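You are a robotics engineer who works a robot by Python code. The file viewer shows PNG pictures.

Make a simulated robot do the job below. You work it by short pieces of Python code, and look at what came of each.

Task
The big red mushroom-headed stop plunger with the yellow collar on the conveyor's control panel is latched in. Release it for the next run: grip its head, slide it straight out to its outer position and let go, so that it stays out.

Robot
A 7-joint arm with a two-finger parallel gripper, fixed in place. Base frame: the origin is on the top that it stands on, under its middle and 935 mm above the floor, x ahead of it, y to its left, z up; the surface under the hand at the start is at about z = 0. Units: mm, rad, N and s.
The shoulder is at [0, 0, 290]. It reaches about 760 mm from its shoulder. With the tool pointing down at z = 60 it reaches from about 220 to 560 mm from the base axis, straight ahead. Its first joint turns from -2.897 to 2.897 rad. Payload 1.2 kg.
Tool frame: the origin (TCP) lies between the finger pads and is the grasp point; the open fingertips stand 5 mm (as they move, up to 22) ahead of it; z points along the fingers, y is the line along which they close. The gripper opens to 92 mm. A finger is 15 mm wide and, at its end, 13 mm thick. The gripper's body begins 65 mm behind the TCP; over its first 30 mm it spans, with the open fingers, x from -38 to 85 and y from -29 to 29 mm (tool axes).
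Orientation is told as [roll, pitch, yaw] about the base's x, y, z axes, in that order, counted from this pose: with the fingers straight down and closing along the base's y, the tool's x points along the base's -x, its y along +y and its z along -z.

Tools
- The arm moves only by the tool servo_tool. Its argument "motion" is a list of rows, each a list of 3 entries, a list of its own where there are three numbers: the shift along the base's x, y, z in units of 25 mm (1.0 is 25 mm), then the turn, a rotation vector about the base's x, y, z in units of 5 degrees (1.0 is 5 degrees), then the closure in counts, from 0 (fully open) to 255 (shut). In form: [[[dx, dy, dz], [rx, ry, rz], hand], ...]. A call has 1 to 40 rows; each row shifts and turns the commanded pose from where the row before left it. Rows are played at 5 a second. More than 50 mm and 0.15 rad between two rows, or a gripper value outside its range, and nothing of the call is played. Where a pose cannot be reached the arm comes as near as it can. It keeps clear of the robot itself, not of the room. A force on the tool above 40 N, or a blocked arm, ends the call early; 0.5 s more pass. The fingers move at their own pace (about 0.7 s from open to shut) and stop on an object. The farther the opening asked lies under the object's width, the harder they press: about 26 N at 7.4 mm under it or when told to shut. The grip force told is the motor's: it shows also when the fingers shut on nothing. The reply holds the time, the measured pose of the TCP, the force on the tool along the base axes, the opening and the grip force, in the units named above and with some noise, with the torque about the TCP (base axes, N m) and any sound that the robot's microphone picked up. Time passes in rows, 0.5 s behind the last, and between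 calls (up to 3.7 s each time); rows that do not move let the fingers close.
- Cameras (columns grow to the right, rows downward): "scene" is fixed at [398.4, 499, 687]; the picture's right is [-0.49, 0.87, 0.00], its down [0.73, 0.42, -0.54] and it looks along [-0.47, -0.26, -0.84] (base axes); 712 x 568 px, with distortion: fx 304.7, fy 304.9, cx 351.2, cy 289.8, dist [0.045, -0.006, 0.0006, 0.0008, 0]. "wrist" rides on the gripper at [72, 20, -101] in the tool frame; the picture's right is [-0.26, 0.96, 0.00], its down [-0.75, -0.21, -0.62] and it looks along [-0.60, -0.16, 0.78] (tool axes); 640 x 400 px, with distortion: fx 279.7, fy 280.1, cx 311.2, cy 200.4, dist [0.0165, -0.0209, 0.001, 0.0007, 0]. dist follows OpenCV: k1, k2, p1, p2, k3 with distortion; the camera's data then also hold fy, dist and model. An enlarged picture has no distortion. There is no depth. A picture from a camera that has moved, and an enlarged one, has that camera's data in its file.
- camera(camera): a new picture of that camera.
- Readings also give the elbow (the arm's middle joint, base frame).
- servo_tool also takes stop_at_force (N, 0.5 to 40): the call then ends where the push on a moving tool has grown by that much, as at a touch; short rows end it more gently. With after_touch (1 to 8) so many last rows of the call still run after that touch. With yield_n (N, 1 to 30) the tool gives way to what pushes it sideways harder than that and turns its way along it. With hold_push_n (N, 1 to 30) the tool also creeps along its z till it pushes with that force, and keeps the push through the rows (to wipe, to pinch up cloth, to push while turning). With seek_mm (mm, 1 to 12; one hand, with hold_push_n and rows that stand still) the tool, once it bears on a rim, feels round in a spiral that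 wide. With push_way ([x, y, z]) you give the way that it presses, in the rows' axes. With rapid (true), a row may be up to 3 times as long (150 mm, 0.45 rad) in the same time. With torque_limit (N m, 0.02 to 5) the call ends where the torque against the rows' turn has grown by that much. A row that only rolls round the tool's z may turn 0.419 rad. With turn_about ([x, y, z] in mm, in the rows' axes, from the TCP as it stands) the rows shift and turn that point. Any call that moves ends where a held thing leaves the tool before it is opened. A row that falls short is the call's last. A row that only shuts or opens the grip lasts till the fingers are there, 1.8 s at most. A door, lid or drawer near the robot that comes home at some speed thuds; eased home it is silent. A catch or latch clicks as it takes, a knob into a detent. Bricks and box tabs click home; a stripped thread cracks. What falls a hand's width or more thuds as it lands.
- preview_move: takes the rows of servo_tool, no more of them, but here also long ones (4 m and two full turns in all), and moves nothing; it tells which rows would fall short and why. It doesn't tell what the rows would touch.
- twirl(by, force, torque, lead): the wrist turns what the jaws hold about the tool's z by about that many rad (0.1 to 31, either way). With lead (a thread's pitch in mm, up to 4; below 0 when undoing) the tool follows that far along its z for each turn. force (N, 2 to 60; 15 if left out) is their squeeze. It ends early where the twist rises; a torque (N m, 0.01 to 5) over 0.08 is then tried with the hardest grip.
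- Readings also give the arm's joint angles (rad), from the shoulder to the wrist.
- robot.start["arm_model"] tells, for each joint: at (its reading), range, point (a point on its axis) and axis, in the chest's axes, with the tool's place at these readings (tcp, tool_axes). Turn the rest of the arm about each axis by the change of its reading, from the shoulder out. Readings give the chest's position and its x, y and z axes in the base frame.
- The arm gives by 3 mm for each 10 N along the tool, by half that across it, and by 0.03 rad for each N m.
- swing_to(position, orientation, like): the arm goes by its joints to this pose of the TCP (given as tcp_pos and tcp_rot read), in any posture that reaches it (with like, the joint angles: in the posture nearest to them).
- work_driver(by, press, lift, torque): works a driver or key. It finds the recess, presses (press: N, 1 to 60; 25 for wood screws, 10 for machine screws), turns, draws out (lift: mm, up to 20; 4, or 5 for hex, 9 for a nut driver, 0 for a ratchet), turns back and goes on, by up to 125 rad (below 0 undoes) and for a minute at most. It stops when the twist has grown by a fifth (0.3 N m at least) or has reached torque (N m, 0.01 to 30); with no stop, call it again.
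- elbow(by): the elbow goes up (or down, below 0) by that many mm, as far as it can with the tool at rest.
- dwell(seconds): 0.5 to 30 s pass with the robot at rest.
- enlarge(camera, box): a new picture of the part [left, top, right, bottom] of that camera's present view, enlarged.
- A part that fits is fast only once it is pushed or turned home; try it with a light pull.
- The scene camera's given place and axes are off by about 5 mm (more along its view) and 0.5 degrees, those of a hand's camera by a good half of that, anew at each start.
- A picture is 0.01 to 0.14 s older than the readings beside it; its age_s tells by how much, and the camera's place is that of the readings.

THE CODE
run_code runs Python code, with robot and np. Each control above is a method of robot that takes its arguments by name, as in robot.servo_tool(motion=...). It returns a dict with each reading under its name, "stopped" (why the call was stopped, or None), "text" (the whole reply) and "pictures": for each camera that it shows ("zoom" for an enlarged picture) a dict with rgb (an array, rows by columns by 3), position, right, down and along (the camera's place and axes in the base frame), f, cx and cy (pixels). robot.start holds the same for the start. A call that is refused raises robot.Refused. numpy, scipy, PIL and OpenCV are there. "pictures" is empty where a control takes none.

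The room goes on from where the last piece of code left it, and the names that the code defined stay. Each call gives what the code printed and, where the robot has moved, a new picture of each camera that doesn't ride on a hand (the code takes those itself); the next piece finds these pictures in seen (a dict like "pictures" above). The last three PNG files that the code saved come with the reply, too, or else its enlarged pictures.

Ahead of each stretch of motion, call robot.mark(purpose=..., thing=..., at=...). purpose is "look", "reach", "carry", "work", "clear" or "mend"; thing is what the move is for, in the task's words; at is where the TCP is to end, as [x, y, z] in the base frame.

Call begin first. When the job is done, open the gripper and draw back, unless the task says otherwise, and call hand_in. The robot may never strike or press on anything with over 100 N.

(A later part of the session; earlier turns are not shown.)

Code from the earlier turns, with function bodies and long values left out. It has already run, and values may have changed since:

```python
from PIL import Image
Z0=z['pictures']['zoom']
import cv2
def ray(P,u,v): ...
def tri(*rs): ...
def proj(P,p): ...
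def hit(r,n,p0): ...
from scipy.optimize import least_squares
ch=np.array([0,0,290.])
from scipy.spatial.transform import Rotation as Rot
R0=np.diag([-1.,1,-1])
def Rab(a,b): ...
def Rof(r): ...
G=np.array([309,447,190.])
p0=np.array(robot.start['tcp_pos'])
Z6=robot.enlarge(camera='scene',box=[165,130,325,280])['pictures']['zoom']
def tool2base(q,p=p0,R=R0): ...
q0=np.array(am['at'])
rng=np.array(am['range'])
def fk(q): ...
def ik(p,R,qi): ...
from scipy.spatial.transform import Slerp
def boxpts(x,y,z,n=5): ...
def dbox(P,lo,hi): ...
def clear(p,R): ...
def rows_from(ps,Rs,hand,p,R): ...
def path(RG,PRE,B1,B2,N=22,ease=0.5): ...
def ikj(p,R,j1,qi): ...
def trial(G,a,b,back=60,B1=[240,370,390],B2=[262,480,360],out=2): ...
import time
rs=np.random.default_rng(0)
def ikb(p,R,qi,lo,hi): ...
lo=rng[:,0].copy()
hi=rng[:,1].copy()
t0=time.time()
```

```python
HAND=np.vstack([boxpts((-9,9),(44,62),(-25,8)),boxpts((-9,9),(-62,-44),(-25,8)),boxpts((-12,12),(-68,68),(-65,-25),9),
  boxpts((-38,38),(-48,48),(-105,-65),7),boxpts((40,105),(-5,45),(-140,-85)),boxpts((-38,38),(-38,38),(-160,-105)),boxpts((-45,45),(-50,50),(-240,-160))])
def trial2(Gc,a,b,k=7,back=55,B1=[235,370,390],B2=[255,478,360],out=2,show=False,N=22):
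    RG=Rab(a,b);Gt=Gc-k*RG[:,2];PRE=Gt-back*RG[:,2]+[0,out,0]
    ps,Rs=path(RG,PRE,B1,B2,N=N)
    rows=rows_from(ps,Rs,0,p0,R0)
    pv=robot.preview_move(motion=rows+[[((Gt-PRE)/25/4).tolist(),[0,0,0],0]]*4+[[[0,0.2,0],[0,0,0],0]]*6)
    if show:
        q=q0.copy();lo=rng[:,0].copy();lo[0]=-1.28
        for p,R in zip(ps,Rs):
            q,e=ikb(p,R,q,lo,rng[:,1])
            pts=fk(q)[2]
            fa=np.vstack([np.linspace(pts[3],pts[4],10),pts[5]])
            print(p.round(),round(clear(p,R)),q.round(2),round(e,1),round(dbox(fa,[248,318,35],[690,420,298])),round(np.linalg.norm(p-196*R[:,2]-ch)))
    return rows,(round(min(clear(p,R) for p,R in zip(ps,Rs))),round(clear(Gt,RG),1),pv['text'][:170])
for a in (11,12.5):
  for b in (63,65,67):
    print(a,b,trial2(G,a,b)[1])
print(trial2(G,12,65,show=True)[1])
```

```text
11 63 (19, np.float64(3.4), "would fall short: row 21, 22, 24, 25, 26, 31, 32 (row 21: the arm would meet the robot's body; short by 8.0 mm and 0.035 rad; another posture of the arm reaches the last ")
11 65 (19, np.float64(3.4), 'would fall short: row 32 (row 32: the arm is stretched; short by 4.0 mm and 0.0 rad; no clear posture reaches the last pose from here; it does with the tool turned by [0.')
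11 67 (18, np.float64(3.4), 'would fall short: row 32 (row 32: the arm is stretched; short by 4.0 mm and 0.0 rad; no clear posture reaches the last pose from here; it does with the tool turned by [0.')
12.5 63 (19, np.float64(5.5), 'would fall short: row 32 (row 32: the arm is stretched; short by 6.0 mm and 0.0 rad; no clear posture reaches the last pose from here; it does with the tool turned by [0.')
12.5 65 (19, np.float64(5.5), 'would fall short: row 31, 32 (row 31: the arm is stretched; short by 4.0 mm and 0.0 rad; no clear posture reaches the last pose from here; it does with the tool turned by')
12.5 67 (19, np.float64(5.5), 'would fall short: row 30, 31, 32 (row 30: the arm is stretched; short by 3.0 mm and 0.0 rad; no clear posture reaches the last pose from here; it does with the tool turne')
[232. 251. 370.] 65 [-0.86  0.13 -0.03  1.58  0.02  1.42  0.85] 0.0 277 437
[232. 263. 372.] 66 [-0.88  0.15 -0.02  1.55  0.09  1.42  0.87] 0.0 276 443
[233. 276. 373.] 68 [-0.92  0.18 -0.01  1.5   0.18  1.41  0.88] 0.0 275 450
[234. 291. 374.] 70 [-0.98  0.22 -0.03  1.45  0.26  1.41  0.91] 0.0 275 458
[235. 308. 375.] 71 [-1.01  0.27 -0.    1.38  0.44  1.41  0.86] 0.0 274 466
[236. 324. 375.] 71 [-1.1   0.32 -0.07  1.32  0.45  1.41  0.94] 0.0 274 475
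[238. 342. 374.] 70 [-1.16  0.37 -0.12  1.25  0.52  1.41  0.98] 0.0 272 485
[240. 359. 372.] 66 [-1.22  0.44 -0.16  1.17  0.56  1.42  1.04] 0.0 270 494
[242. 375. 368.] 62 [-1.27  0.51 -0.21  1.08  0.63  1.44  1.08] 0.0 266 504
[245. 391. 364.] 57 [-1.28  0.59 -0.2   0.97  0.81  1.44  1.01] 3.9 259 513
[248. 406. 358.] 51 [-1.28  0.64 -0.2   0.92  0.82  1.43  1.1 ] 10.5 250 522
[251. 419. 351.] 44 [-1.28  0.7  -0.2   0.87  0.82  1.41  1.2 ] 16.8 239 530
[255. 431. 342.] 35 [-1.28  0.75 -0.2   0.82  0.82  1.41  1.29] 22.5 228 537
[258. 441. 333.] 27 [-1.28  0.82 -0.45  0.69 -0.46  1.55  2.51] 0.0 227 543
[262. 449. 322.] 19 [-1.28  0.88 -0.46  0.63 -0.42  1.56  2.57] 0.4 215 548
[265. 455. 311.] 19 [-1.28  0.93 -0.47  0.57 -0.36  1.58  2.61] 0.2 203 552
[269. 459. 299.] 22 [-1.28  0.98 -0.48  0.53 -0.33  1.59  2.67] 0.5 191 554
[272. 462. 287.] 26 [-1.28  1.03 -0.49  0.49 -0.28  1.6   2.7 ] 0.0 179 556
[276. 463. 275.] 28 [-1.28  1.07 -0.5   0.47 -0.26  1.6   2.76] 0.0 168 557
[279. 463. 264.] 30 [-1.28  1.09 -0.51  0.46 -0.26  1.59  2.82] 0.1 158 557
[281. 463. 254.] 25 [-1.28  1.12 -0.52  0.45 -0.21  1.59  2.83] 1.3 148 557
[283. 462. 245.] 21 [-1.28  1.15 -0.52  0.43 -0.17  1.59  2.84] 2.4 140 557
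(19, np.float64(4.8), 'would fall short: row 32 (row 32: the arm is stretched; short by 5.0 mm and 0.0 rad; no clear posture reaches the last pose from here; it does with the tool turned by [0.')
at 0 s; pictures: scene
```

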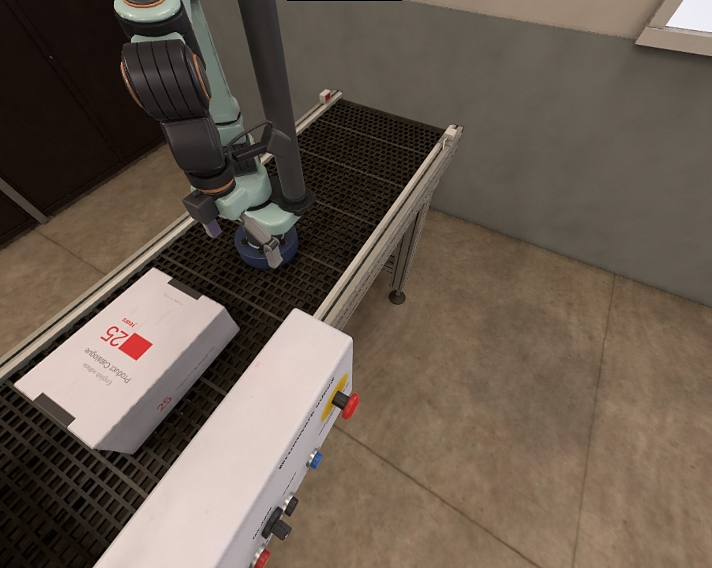

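```python
RG=Rab(12,65);Gt=G-7*RG[:,2];PRE=Gt-55*RG[:,2]+[0,2,0]
ps,Rs=path(RG,PRE,[235,370,392],[255,480,362],N=22,ease=0.6)
hand=np.clip(np.linspace(-40,70,22),0,70)
rows=rows_from(ps,Rs,hand,p0,R0)
pv=robot.preview_move(motion=rows);print(pv['text'], min(clear(p,R) for p,R in zip(ps,Rs)))
if 'fall short' not in pv['text'] or pv['text'].startswith('no'):
    robot.mark(purpose='reach',thing='red stop plunger',at=PRE.round(1).tolist())
    r=robot.servo_tool(motion=rows)
    print(r['text'])
    print(PRE,Rot.from_matrix(RG@R0.T).as_euler('xyz'))
    W1=robot.camera(camera='wrist')['pictures']['wrist']
    Image.fromarray(W1['rgb']).save('w1.png')
    print(proj(W1,G))
```

```text
every row is in reach 19.06127381206828
time: 6.2
tcp_pos: [283.0, 461.4, 246.4]
tcp_rot: [0.446, -0.188, -1.659]
force: [0.1, -0.1, 0.4]
moment: [0.01, 0.02, 0.01]
finger_gap: 66.7
gripper_force: 0.0
joint angles: [-1.335, 1.154, -0.527, 0.475, 0.347, 1.567, 2.374]
elbow: [77.9, 265.9, 380.8]
joints allow a turn about the tool's z of: [0.698, -6.109]
chest position: [0.7, 0.2, 290.8]
chest axes: [[1.0, 0.0, 0.0], [0.0, 1.0, 0.0], [0.0, 0.0, 1.0]]
[283.3702516  461.89052483 244.96317282] [ 0.44485504 -0.18956528 -1.66038615]
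[311.24995773 132.070182  ]
at 6 s; pictures: scene, w1.png
```

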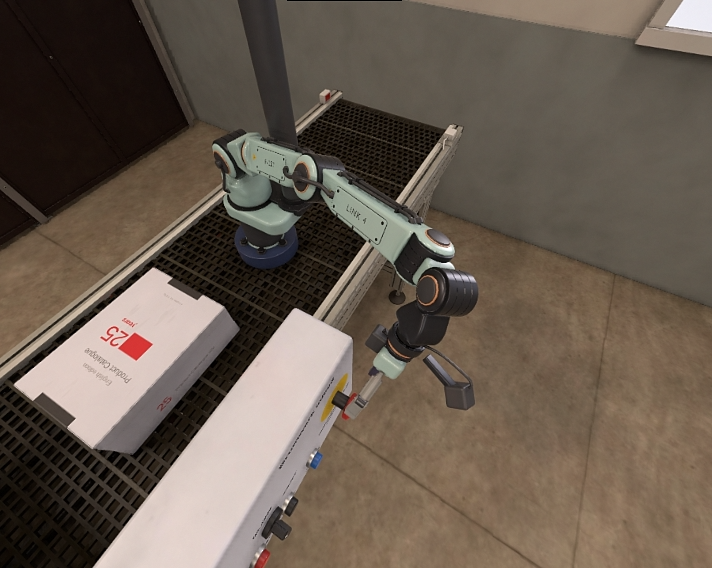

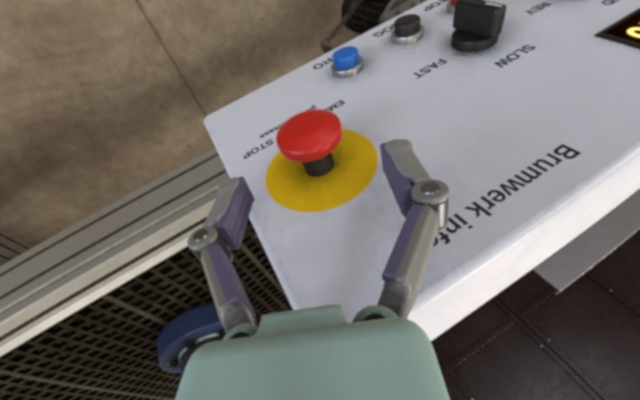

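```python
Z7=robot.enlarge(camera='wrist',box=[230,80,410,220])['pictures']['zoom']
Image.fromarray(Z7['rgb']).save('z7.png')
Z8=robot.enlarge(camera='scene',box=[300,310,460,440])['pictures']['zoom']
Image.fromarray(Z8['rgb']).save('z8.png')
def masks(Z):
    rgb=Z['rgb'].astype(int)
    ym=(rgb[...,0]>110)&(rgb[...,1]>80)&(rgb[...,1]-rgb[...,2]>55)&(rgb[...,0]<1.6*rgb[...,1])
    rm=(rgb[...,0]>80)&(rgb[...,0]>1.7*rgb[...,1])&(rgb[...,0]>1.6*rgb[...,2])
    return ym,rm
def hullof(m):
    m=cv2.morphologyEx(m.astype(np.uint8),cv2.MORPH_OPEN,np.ones((3,3),np.uint8))
    cs,_=cv2.findContours(m,cv2.RETR_EXTERNAL,cv2.CHAIN_APPROX_NONE)
    c=max(cs,key=cv2.contourArea)
    return cv2.convexHull(c)[:,0,:]
y7,r7=masks(Z7)
H7=hullof(y7)
for y0 in (415,417,419,421,423):
    pts=np.array([hit(ray(Z7,u,v),[0,1,0],[0,y0,0]) for u,v in H7])
    f=lambda p:np.hypot(pts[:,0]-p[0],pts[:,2]-p[1])-p[2]
    rr=least_squares(f,[300,200,40],loss='soft_l1',f_scale=0.3)
    print(y0,rr.x.round(1),np.abs(rr.fun).mean().round(2))
Image.fromarray((np.dstack([r7,y7,y7*0])*255).astype(np.uint8)).save('m.png')
print(Z7['position'])
```

```text
415 [308.1 186.2  41.1] 0.04
417 [307.5 188.3  40.6] 0.04
419 [306.8 190.4  40. ] 0.04
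421 [306.2 192.5  39.4] 0.04
423 [305.6 194.6  38.8] 0.04
[265.8 552.8 330.4]
at 6 s; pictures: z7.png, z8.png, m.png
```

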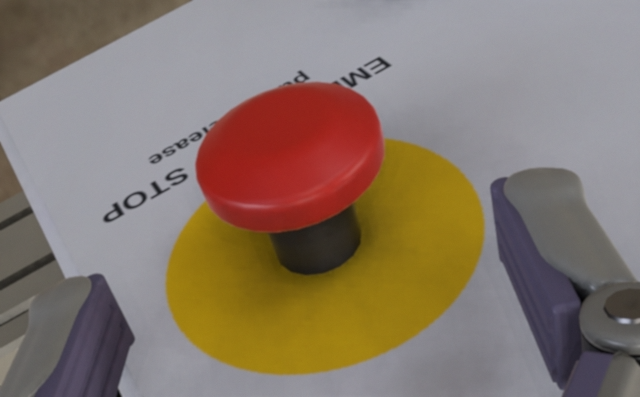

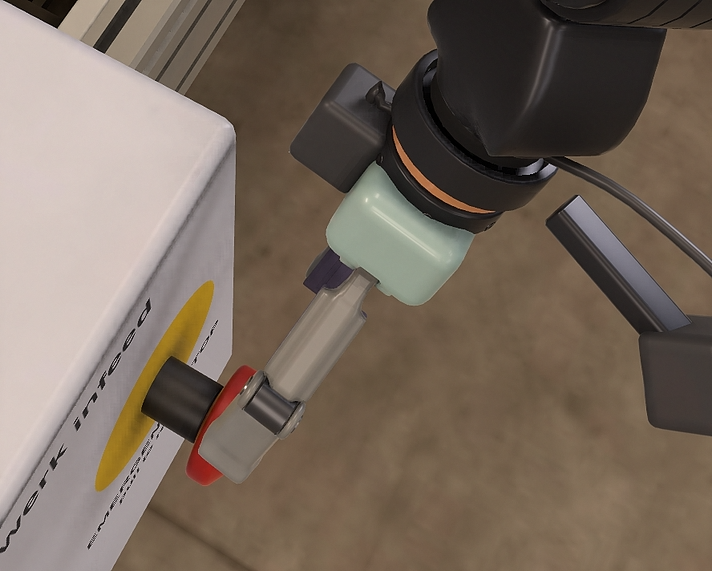

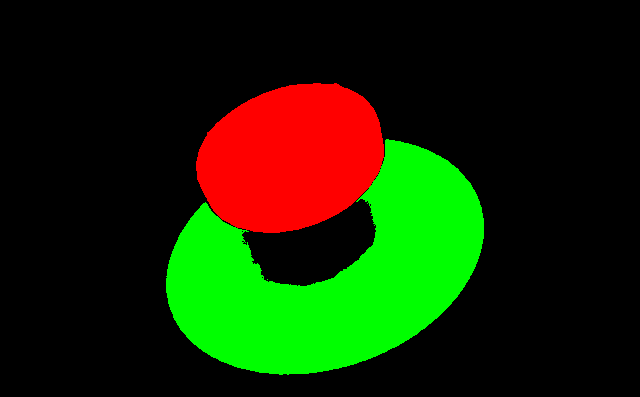

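```python
p1=np.array(r['tcp_pos']);R1=Rof(r['tcp_rot'])
def totool(rr,p,R): return R.T@(rr[0]-p),R.T@rr[1]
print('box corner',tri(totool(ray(Z6,207,360),p0,R0),totool(ray(Z8,291,151),p1,R1)))
print('box top',tri(totool(ray(Z6,178,292),p0,R0),totool(ray(Z8,336,96),p1,R1)))
print('box top far',tri(totool(ray(Z6,120,266),p0,R0),totool(ray(Z8,354,64),p1,R1)))
# head fit: cylinder rim silhouettes
Hr=hullof(r7)
def sil(Z,c,rad,ya,yb):
    th=np.linspace(0,2*np.pi,90,endpoint=False)
    P=np.vstack([np.c_[c[0]+rad*np.cos(th),np.full(90,y),c[1]+rad*np.sin(th)] for y in (ya,yb)])
    q=P-Z['position']
    uv=np.c_[Z['f']*(q@Z['right'])/(q@Z['along'])+Z['cx'],Z['f']*(q@Z['down'])/(q@Z['along'])+Z['cy']]
    return cv2.convexHull(uv.astype(np.float32))
def f(p):
    h=sil(Z7,(306.8,190.4),*p)
    return [cv2.pointPolygonTest(h,(float(u),float(v)),True) for u,v in Hr]
rr=least_squares(f,[20,443,451],diff_step=1e-3,loss='soft_l1');print(rr.x,np.abs(rr.fun).mean())
im=Z7['rgb'].copy()
cv2.polylines(im,[sil(Z7,(306.8,190.4),*rr.x).astype(np.int32)],True,(0,255,0),1)
for s in (-1,1):
    pts=np.array([proj(Z7,p1+R1@[x,s*33.35,z]) for x,z in [(7.5,-10),(7.5,15),(-7.5,15),(-7.5,-10)]]).astype(np.int32)
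    cv2.polylines(im,[pts],True,(0,255,255),1)
Image.fromarray(im).save('z7.png')
for uv in [(493,181),(103,276)]:
    print(hit(totool(ray(Z7,*uv),p1,R1),[1,0,0],[7.5,0,0]))
```

```text
box corner (array([-37.0491825 ,   7.25897784, -74.19722987]), [2.8, 2.8])
box top (array([-35.53606244,   7.39561185, -99.64160145]), [1.3, 1.3])
box top far (array([ -36.74656761,  -10.21187563, -100.15873573]), [3.0, 3.0])
[ 20.54955294 443.00550435 450.30786955] 0.5182782374673159
[ 7.5        34.54795801 13.59423028]
[  7.5        -31.90939819  12.51277416]
at 6 s; pictures: z7.png
```

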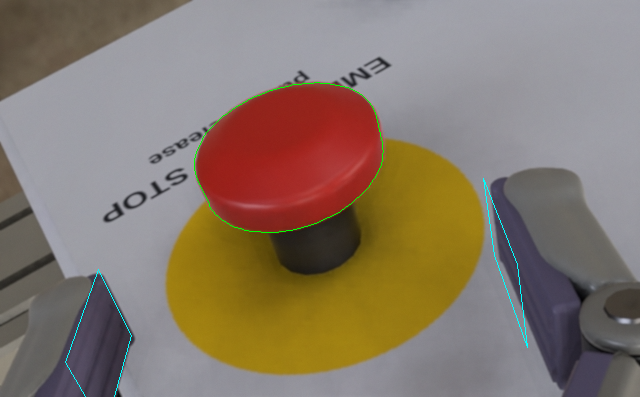

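```python
C=np.array([306.8,447.3,190.4])-1.4*RG[:,1]
Gt=C-6.5*RG[:,2]
D=Gt-PRE
fr=np.array([0.12,0.2,0.22,0.2,0.15,0.08,0.03])
rows=[[(D*f/25).tolist(),[0,0,0],h] for f,h in zip(fr,[70,76,82,88,94,100,100])]
pv=robot.preview_move(motion=rows+[[[0,0.2,0],[0,0,0],255]]*5);print(Gt,pv['text'])
pv=robot.preview_move(motion=rows);print(pv['text'])
if pv['text'].startswith('every'):
    robot.mark(purpose='reach',thing='red stop plunger',at=Gt.round(1).tolist())
    r=robot.servo_tool(motion=rows+[[[0,0,0],[0,0,0],130],[[0,0,0],[0,0,0],255],[[0,0,0],[0,0,0],255],[[0,0,0],[0,0,0],255]])
    print(r['text'])
    W2=robot.camera(camera='wrist')['pictures']['wrist']
    Z9=robot.enlarge(camera='wrist',box=[200,110,440,280])['pictures']['zoom']
    Image.fromarray(Z9['rgb']).save('z9.png')
    Z10=robot.enlarge(camera='scene',box=[290,350,400,450])['pictures']['zoom']
    Image.fromarray(Z10['rgb']).save('z10.png')
```

```text
[302.84417935 448.65142599 195.57060255] every row is in reach
every row is in reach
time: 9.7
tcp_pos: [302.7, 448.8, 195.7]
tcp_rot: [0.447, -0.187, -1.66]
force: [2.7, 2.7, 1.7]
mean force: [2.39, 1.91, 1.45]
moment: [-0.04, -0.09, 0.05]
finger_gap: 41.5
gripper_force: 25.9
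joint angles: [-1.318, 1.141, -0.4, 0.679, 0.534, 1.335, 2.238]
elbow: [81.3, 265.0, 384.3]
joints allow a turn about the tool's z of: [1.222, -6.283]
chest position: [0.7, 0.2, 290.8]
chest axes: [[1.0, 0.0, 0.0], [0.0, 1.0, 0.0], [0.0, 0.0, 1.0]]
at 10 s; pictures: scene, z9.png, z10.png
```

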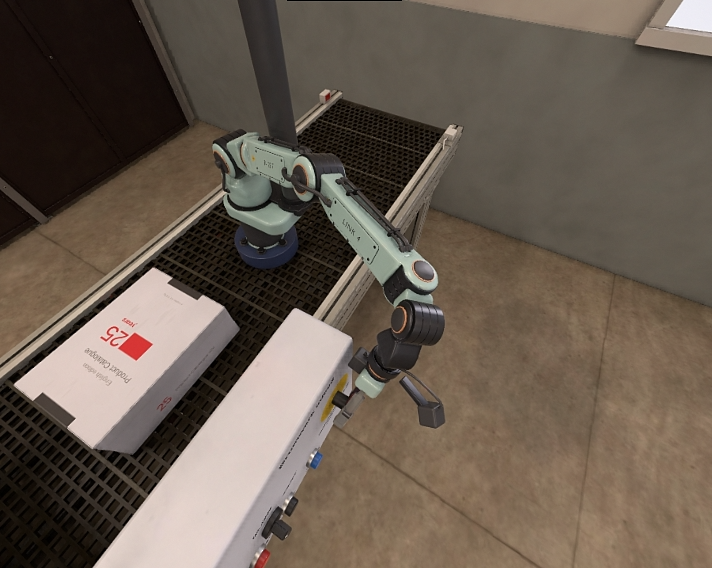

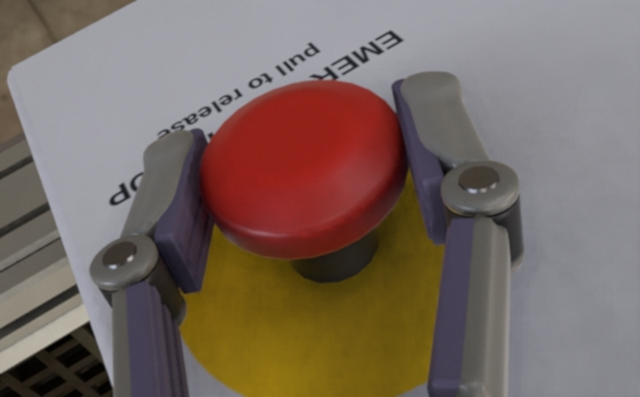

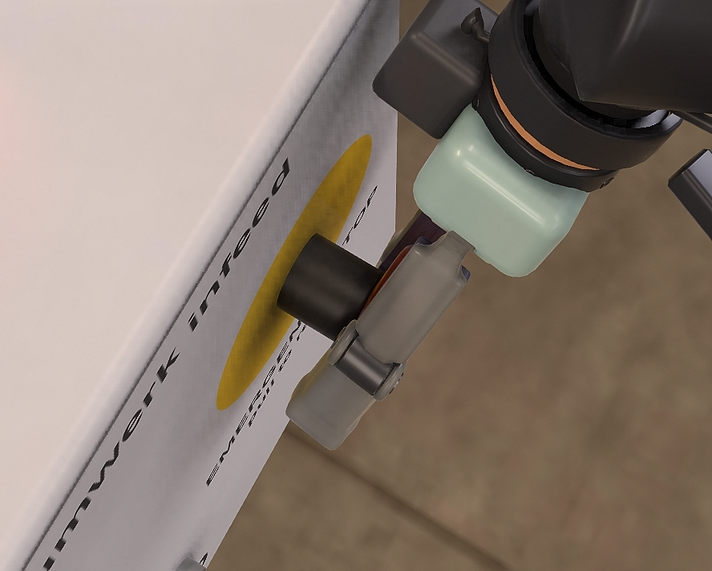

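```python
robot.mark(purpose='work',thing='red stop plunger',at=(Gt+[0,14,0]).round(1).tolist())
r=robot.servo_tool(motion=[[[0,0.05,0],[0,0,0],255]]*14,stop_at_force=20)
print(r['text'])
Z11=robot.enlarge(camera='wrist',box=[200,110,440,280])['pictures']['zoom']
Image.fromarray(Z11['rgb']).save('z11.png')
Z12=robot.enlarge(camera='scene',box=[290,350,400,450])['pictures']['zoom']
Image.fromarray(Z12['rgb']).save('z12.png')
```

```text
time: 12.5
tcp_pos: [301.5, 456.6, 195.6]
tcp_rot: [0.445, -0.19, -1.665]
force: [2.8, 2.0, 0.2]
moment: [-0.11, 0.0, -0.13]
finger_gap: 41.5
gripper_force: 26.0
joint angles: [-1.306, 1.21, -0.442, 0.543, 0.497, 1.424, 2.264]
elbow: [88.3, 268.4, 366.1]
joints allow a turn about the tool's z of: [0.873, -6.283]
chest position: [0.7, 0.2, 290.8]
chest axes: [[1.0, 0.0, 0.0], [0.0, 1.0, 0.0], [0.0, 0.0, 1.0]]
heard: click
stopped in row 12: the force on the tool changed by as much as was asked; the commanded pose now lies on the row's line, as far along as the tool got
at 13 s; pictures: scene, z11.png, z12.png
```

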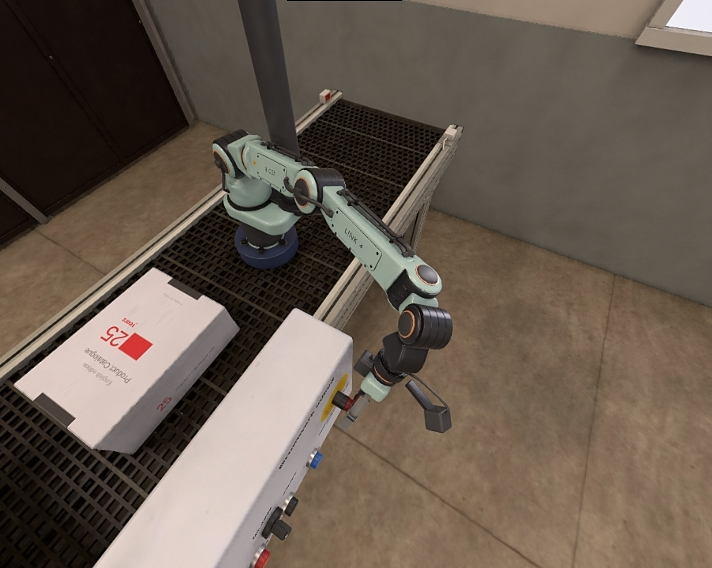

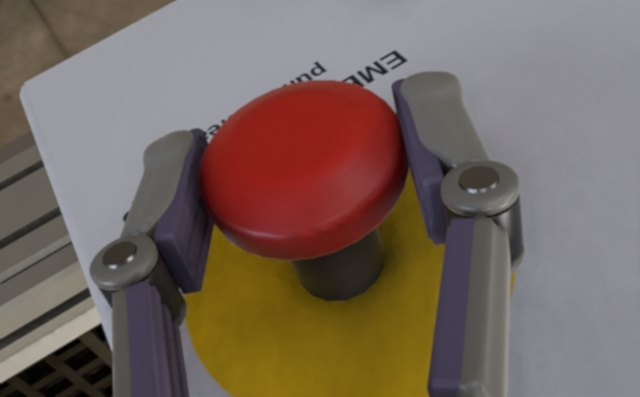

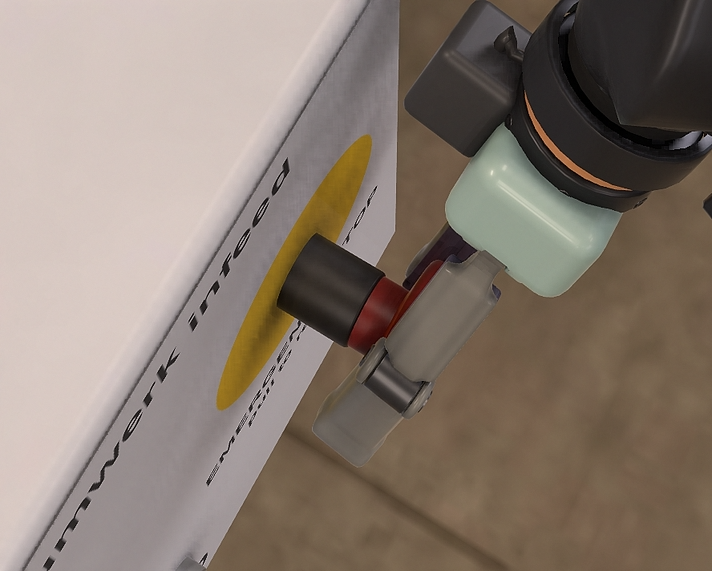

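```python
robot.mark(purpose='work',thing='red stop plunger',at=(Gt+[0,9,0]).round(1).tolist())
r=robot.servo_tool(motion=[[[0,0.03,0],[0,0,0],255]]*6,stop_at_force=10)
print(r['text'])
Z13=robot.enlarge(camera='scene',box=[290,350,400,450])['pictures']['zoom']
Image.fromarray(Z13['rgb']).save('z13.png')
```

```text
time: 14.0
tcp_pos: [301.5, 456.6, 195.6]
tcp_rot: [0.448, -0.193, -1.666]
force: [2.4, 2.4, 1.9]
moment: [-0.13, 0.0, -0.14]
finger_gap: 41.5
gripper_force: 26.0
joint angles: [-1.304, 1.218, -0.449, 0.527, 0.494, 1.436, 2.265]
elbow: [86.4, 265.6, 367.5]
joints allow a turn about the tool's z of: [0.873, -6.283]
chest position: [0.7, 0.2, 290.8]
chest axes: [[1.0, 0.0, 0.0], [0.0, 1.0, 0.0], [0.0, 0.0, 1.0]]
stopped in row 5: the force on the tool changed by as much as was asked; the commanded pose now lies on the row's line, as far along as the tool got
at 14 s; pictures: scene, z13.png
```

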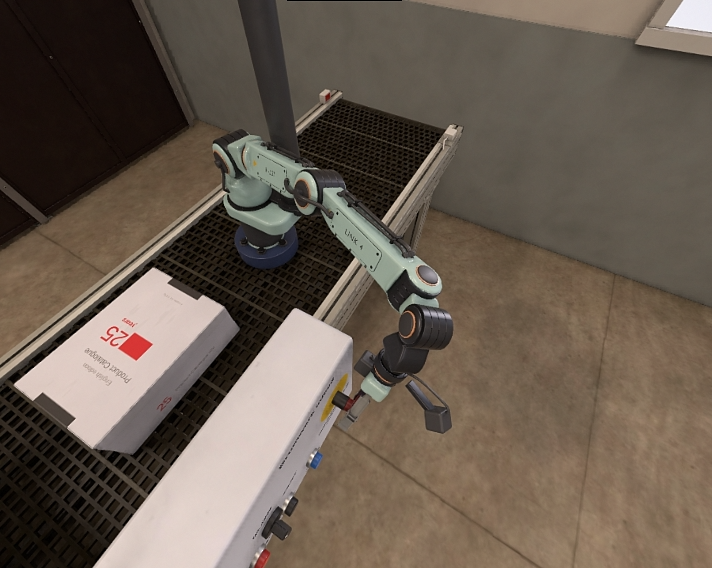

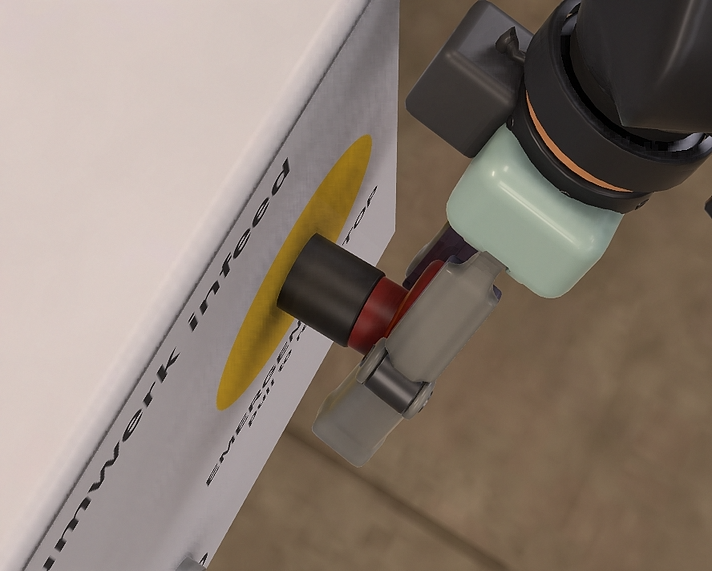

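```python
pc=np.array([302.8,456.6,195.6])
END=ps[16];RE=Rs[16]
n=10
t=np.arange(1,n+1)/n;s=0.3*t+0.7*(3*t**2-2*t**3)
M=np.array([287,460,240.])
pp=np.array([(1-u)**2*pc+2*u*(1-u)*M+u*u*END for u in s])
RR=Slerp([0,1],Rot.from_matrix([RG,RE]))(s**2).as_matrix()
rows=[[[0,0,0],[0,0,0],60],[[0,0,0],[0,0,0],40]]+rows_from(pp,RR,0,pc,RG)
pv=robot.preview_move(motion=rows);print(END,pv['text'],[round(clear(p,R)) for p,R in zip(pp,RR)])
if pv['text'].startswith('every'):
    robot.mark(purpose='clear',thing='red stop plunger',at=END.round(1).tolist())
    r=robot.servo_tool(motion=rows)
    print(r['text'])
    Z14=robot.enlarge(camera='scene',box=[290,350,400,450])['pictures']['zoom']
    Image.fromarray(Z14['rgb']).save('z14.png')
    W3=robot.camera(camera='wrist')['pictures']['wrist']
    Image.fromarray(W3['rgb']).save('w3.png')
```

```text
[269.68147792 460.56691646 297.2158337 ] every row is in reach [13, 14, 14, 14, 14, 23, 24, 24, 24, 24]
time: 17.7
tcp_pos: [269.1, 459.7, 296.0]
tcp_rot: [0.361, -0.216, -1.38]
force: [-0.7, 0.4, 0.4]
moment: [-0.01, 0.01, 0.01]
finger_gap: 91.8
gripper_force: 0.0
joint angles: [-1.337, 0.993, -0.497, 0.562, 0.113, 1.569, 2.293]
elbow: [71.3, 245.8, 425.3]
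joints allow a turn about the tool's z of: [0.524, -5.934]
chest position: [0.7, 0.2, 290.8]
chest axes: [[1.0, 0.0, 0.0], [0.0, 1.0, 0.0], [0.0, 0.0, 1.0]]
at 18 s; pictures: scene, z14.png, w3.png
```

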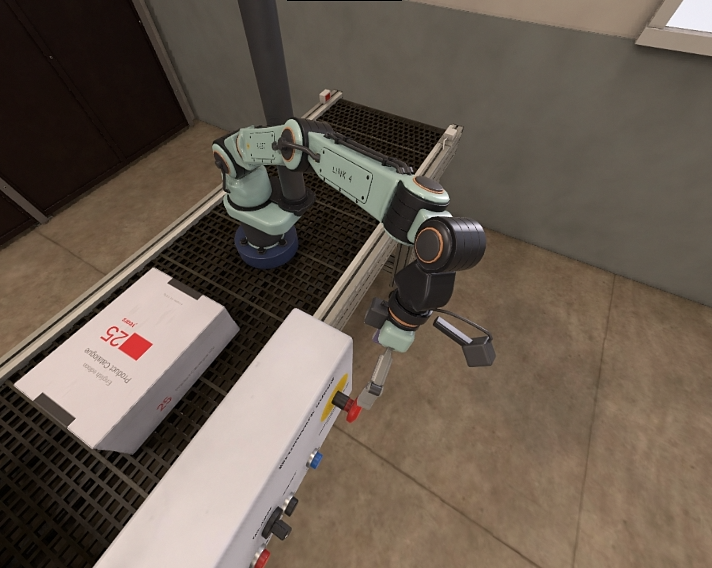

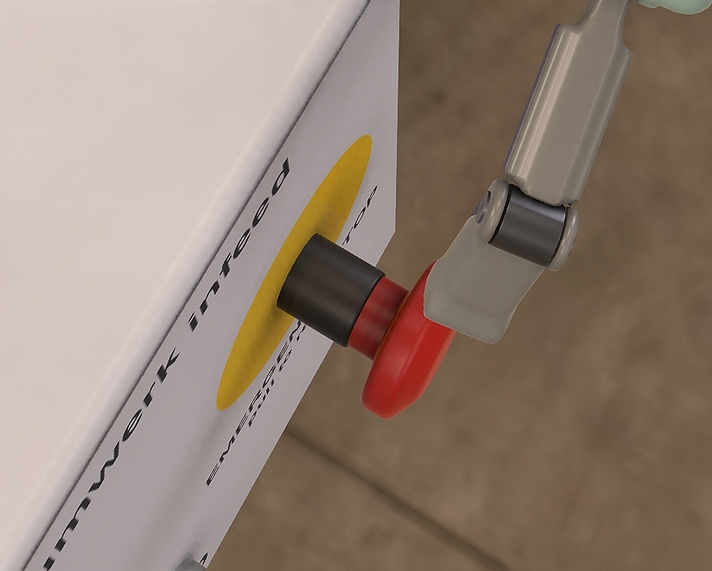

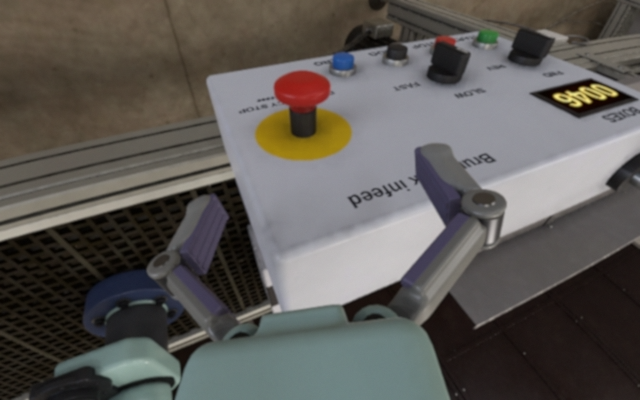

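```python
Z15=robot.enlarge(camera='scene',box=[290,350,400,450])['pictures']['zoom']
def low(Z):
    m=masks(Z)[1]; v=np.where(m.any(1))[0].max(); u=np.where(m[v-1])[0].mean()
    return hit(ray(Z,u,v),[0,0,1],[0,0,190.3])
print(low(Z0),low(Z14),low(Z15))
```

```text
[330.01657918 450.65601112 190.3       ] [330.05334202 458.50255846 190.3       ] [330.05334202 458.50255846 190.3       ]
at 18 s; pictures: 074_zoom.png
```

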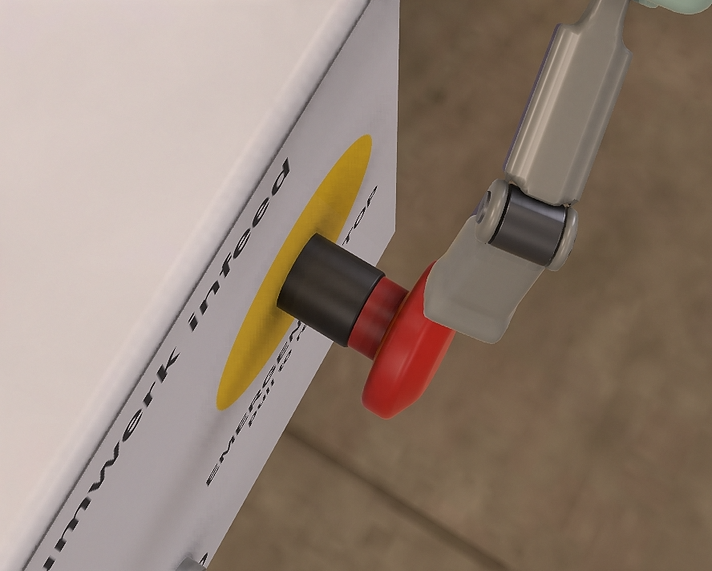

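Request:
hand_in()

```text
Handed in.
```

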